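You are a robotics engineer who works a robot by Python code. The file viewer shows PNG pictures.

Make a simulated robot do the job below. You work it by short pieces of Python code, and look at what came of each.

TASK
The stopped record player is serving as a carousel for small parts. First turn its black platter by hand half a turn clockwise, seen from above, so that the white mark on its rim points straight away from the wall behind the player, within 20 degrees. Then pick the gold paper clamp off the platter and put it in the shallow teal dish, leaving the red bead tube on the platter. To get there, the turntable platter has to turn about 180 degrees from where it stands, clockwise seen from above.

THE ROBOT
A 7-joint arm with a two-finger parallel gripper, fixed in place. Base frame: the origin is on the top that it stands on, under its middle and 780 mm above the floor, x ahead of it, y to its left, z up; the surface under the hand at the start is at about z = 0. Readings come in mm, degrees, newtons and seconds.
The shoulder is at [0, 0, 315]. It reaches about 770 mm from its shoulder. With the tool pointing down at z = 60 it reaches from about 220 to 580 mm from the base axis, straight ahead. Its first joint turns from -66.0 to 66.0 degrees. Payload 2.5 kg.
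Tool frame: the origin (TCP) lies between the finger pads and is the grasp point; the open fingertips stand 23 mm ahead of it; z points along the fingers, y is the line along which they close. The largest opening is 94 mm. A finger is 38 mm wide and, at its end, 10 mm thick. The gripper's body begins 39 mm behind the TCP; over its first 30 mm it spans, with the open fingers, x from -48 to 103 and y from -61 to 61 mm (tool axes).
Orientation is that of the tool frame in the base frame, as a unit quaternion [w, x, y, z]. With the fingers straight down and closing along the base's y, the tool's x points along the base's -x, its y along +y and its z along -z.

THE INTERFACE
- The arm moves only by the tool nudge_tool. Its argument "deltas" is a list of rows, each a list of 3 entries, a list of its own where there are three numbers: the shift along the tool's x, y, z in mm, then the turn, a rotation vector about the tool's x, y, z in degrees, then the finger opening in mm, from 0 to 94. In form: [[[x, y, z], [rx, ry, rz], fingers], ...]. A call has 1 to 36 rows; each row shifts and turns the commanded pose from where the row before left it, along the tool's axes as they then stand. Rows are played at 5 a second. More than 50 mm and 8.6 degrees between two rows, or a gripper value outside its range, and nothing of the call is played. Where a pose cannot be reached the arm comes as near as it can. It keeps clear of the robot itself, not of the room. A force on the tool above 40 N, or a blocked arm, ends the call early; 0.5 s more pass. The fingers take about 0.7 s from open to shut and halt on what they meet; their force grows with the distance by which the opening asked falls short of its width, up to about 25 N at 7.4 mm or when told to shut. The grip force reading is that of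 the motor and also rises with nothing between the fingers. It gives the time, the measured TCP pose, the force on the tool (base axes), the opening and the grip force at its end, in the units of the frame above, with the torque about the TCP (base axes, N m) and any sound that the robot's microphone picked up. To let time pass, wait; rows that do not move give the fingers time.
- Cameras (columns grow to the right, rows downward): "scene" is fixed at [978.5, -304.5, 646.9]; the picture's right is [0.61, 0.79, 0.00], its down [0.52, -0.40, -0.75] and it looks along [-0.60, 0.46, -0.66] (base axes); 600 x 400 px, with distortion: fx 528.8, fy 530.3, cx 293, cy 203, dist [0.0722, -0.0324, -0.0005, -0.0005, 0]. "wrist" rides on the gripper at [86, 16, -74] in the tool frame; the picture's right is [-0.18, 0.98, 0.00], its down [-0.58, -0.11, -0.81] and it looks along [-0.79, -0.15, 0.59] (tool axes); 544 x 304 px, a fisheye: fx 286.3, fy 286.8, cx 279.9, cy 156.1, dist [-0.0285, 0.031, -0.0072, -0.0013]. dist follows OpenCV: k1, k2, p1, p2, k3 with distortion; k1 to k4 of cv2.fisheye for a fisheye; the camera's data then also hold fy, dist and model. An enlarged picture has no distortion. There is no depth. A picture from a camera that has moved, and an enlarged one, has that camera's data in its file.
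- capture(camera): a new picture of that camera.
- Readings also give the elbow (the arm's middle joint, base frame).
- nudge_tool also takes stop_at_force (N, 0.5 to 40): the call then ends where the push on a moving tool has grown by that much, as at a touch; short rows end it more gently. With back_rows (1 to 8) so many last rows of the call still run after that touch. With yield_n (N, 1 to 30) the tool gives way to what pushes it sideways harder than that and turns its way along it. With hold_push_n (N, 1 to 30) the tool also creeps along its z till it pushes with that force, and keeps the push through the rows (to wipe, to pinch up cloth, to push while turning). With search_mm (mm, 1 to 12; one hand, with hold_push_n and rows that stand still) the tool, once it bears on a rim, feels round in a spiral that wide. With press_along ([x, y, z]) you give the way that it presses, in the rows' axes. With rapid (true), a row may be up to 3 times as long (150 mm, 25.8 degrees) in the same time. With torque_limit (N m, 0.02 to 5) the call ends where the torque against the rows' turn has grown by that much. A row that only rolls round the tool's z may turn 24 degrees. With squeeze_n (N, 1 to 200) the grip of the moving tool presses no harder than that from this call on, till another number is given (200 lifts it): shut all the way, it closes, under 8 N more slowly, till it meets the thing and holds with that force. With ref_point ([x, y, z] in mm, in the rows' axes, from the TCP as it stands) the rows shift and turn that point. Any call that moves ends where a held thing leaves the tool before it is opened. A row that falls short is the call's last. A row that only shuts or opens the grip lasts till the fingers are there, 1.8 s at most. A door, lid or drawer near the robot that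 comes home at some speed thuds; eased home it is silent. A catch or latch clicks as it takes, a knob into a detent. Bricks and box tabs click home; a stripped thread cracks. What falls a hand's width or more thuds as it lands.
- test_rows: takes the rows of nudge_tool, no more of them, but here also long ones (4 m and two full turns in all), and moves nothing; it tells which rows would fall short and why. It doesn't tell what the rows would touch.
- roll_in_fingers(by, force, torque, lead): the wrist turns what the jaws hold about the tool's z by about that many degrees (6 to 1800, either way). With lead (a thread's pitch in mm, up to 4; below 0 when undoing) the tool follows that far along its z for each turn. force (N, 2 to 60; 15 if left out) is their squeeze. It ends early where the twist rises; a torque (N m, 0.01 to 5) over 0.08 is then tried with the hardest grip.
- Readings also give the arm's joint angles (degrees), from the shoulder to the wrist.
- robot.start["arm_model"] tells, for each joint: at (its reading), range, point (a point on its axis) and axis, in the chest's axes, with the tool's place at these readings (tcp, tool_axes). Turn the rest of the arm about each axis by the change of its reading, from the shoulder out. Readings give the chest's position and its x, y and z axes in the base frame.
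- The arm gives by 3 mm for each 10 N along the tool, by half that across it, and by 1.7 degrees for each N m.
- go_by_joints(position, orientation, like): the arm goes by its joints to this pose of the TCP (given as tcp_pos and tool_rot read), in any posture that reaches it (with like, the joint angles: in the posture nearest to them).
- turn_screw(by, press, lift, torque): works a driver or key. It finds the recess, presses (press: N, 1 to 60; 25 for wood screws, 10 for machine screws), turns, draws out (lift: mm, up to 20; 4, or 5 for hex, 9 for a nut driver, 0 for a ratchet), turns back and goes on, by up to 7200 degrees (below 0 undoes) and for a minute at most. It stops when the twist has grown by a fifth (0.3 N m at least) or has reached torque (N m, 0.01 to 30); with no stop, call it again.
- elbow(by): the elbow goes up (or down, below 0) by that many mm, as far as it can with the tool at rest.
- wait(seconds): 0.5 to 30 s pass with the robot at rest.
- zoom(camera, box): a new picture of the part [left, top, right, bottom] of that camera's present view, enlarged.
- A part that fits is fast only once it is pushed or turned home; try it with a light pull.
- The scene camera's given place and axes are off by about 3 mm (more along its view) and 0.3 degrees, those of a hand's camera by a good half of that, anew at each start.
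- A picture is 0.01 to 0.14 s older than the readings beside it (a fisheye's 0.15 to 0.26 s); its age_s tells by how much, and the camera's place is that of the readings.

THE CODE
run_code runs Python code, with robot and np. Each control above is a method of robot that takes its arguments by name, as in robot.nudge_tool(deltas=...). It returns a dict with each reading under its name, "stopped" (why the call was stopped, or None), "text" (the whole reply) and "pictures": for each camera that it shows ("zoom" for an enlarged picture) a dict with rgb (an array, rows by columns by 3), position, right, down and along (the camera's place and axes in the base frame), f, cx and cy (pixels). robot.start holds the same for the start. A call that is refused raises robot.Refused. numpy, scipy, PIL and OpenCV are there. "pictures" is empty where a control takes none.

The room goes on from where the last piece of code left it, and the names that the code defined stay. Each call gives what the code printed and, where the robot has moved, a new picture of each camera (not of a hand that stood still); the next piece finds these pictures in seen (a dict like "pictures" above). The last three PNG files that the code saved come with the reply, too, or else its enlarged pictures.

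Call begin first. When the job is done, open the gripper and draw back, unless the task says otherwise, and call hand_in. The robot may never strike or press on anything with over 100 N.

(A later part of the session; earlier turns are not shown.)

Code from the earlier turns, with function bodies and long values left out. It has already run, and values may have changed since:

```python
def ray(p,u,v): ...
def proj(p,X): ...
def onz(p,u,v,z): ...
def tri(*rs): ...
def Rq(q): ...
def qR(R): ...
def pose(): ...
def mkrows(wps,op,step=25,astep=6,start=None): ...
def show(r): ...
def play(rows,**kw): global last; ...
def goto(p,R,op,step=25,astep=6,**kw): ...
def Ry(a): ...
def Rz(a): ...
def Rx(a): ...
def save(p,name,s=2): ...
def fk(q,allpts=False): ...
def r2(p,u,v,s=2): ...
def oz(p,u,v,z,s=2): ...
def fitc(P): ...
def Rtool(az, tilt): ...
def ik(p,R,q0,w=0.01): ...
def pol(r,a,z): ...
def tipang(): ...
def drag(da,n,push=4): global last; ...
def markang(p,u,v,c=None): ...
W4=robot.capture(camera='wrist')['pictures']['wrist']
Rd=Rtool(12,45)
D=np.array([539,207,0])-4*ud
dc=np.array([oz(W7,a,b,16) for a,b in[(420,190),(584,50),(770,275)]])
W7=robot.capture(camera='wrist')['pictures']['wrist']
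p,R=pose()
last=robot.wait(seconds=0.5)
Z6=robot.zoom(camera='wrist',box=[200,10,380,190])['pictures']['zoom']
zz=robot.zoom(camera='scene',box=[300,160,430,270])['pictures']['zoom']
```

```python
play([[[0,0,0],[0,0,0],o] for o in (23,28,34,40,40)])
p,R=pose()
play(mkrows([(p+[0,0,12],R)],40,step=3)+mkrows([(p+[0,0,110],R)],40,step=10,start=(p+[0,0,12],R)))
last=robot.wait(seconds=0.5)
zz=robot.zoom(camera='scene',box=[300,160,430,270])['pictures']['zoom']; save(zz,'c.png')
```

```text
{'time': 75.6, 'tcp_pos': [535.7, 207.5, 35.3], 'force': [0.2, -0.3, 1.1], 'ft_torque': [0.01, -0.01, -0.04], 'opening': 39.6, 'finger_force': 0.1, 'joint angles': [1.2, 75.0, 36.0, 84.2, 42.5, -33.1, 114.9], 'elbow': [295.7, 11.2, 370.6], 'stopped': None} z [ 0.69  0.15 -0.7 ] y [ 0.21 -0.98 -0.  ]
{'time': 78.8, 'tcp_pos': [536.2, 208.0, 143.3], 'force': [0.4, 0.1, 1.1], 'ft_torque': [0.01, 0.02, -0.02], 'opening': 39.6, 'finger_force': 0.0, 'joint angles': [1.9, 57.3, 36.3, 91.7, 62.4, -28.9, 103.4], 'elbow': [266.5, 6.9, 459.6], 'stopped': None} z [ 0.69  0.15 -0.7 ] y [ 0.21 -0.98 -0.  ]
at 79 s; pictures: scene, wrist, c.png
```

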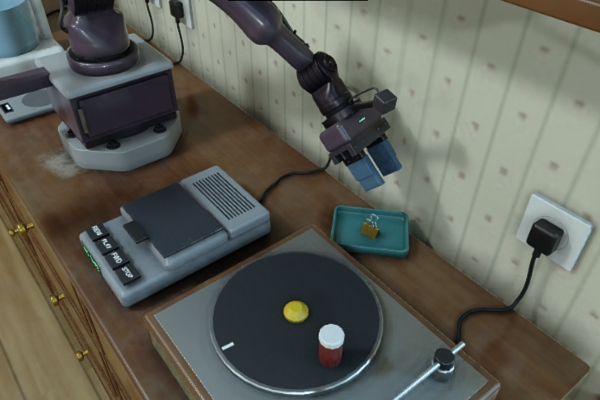

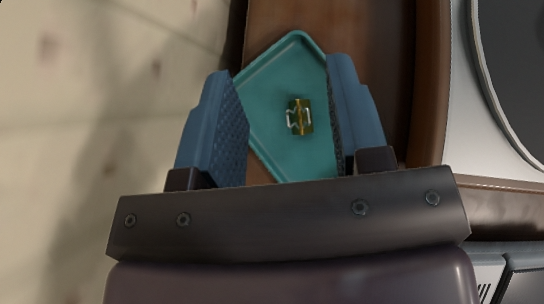

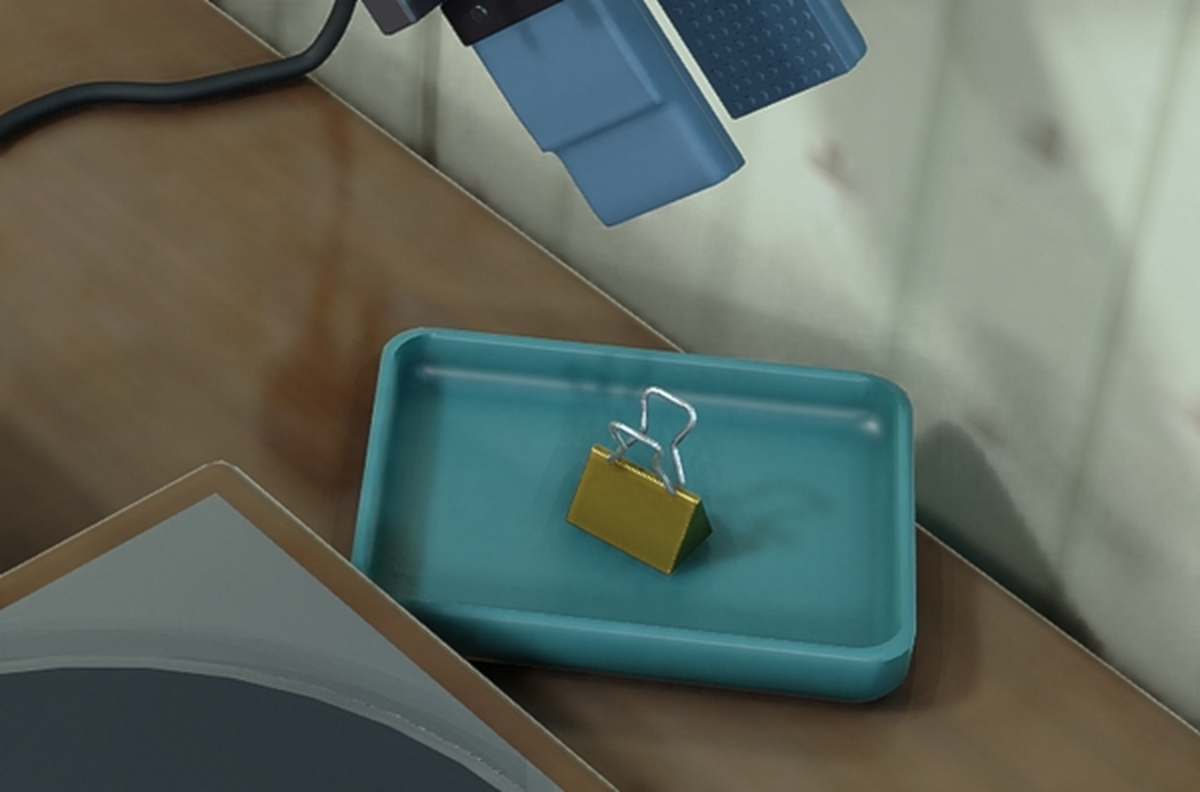

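```python
p,R=pose()
goto([490,110,260],R,40,step=15)
play([[[0,0,0],[0,0,0],94]]*2,squeeze_n=200)
last=robot.wait(seconds=3)
zz=robot.zoom(camera='scene',box=[160,200,400,400])['pictures']['zoom']; save(zz,'c.png')
im=zz['rgb'][265:315,170:225].astype(int).min(2); ys,xs=np.nonzero(im>200)
print(len(xs),xs.mean()+170,ys.mean()+265,markang(zz,2*(xs.mean()+170)+.5,2*(ys.mean()+265)+.5))
```

```text
{'time': 81.9, 'tcp_pos': [490.4, 108.4, 262.8], 'force': [0.7, -0.8, -0.4], 'ft_torque': [-0.01, 0.0, 0.04], 'opening': 39.6, 'finger_force': 0.1, 'joint angles': [16.5, 29.1, 35.7, 110.4, 82.8, -13.7, 87.9], 'elbow': [162.3, -32.9, 564.7], 'stopped': None} z [ 0.69  0.16 -0.7 ] y [ 0.22 -0.98 -0.01]
{'time': 82.9, 'tcp_pos': [490.5, 108.7, 262.7], 'force': [-0.8, -0.6, 0.5], 'ft_torque': [0.0, 0.04, 0.03], 'opening': 93.8, 'finger_force': 0.1, 'joint angles': [16.3, 29.2, 35.7, 110.4, 82.7, -14.3, 88.5], 'elbow': [164.2, -29.6, 567.7], 'stopped': None} z [ 0.7   0.15 -0.7 ] y [ 0.2  -0.98 -0.01]
119 195.3613445378151 289.38655462184875 (-97.0, 100.2)
at 86 s; pictures: scene, wrist, c.png
```

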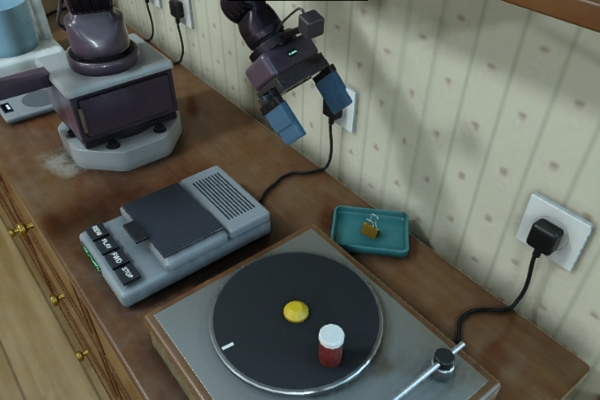

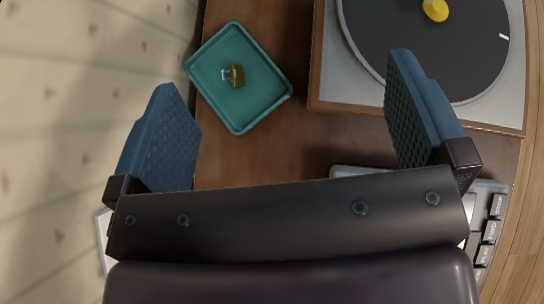

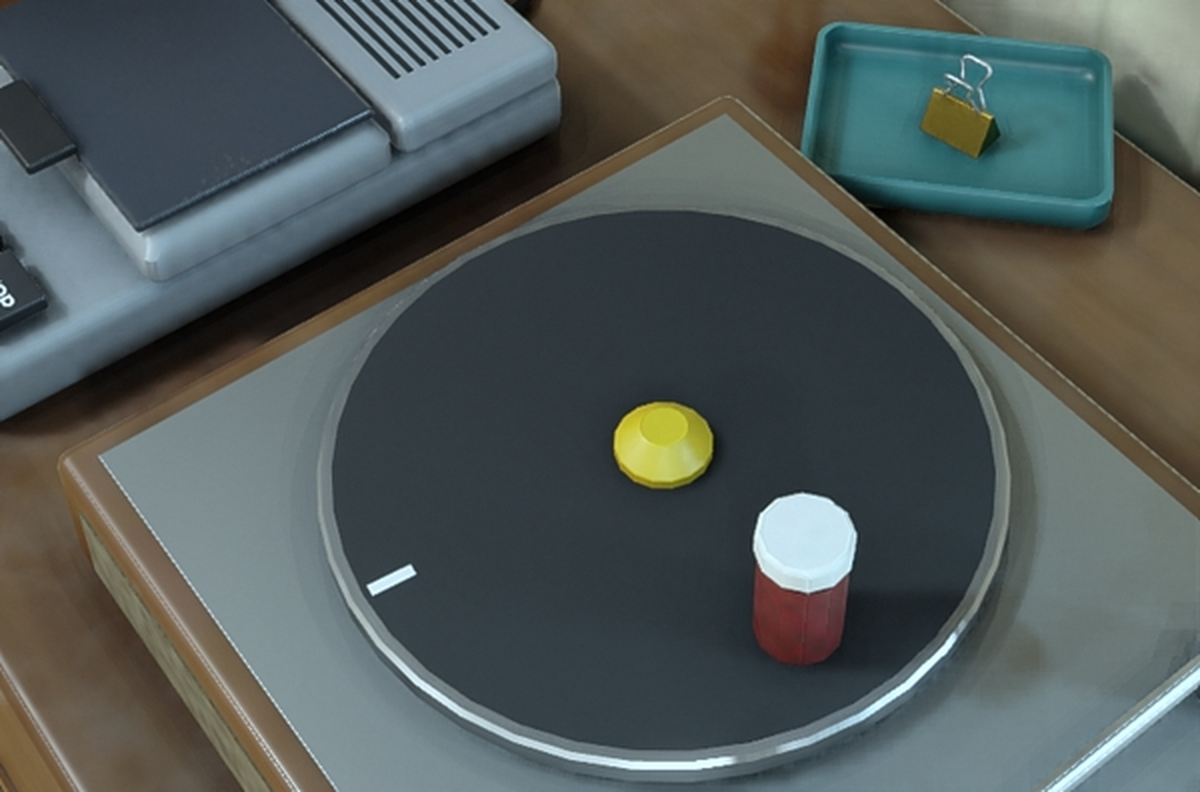

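Request:
hand_in()

```text
Handed in.
```

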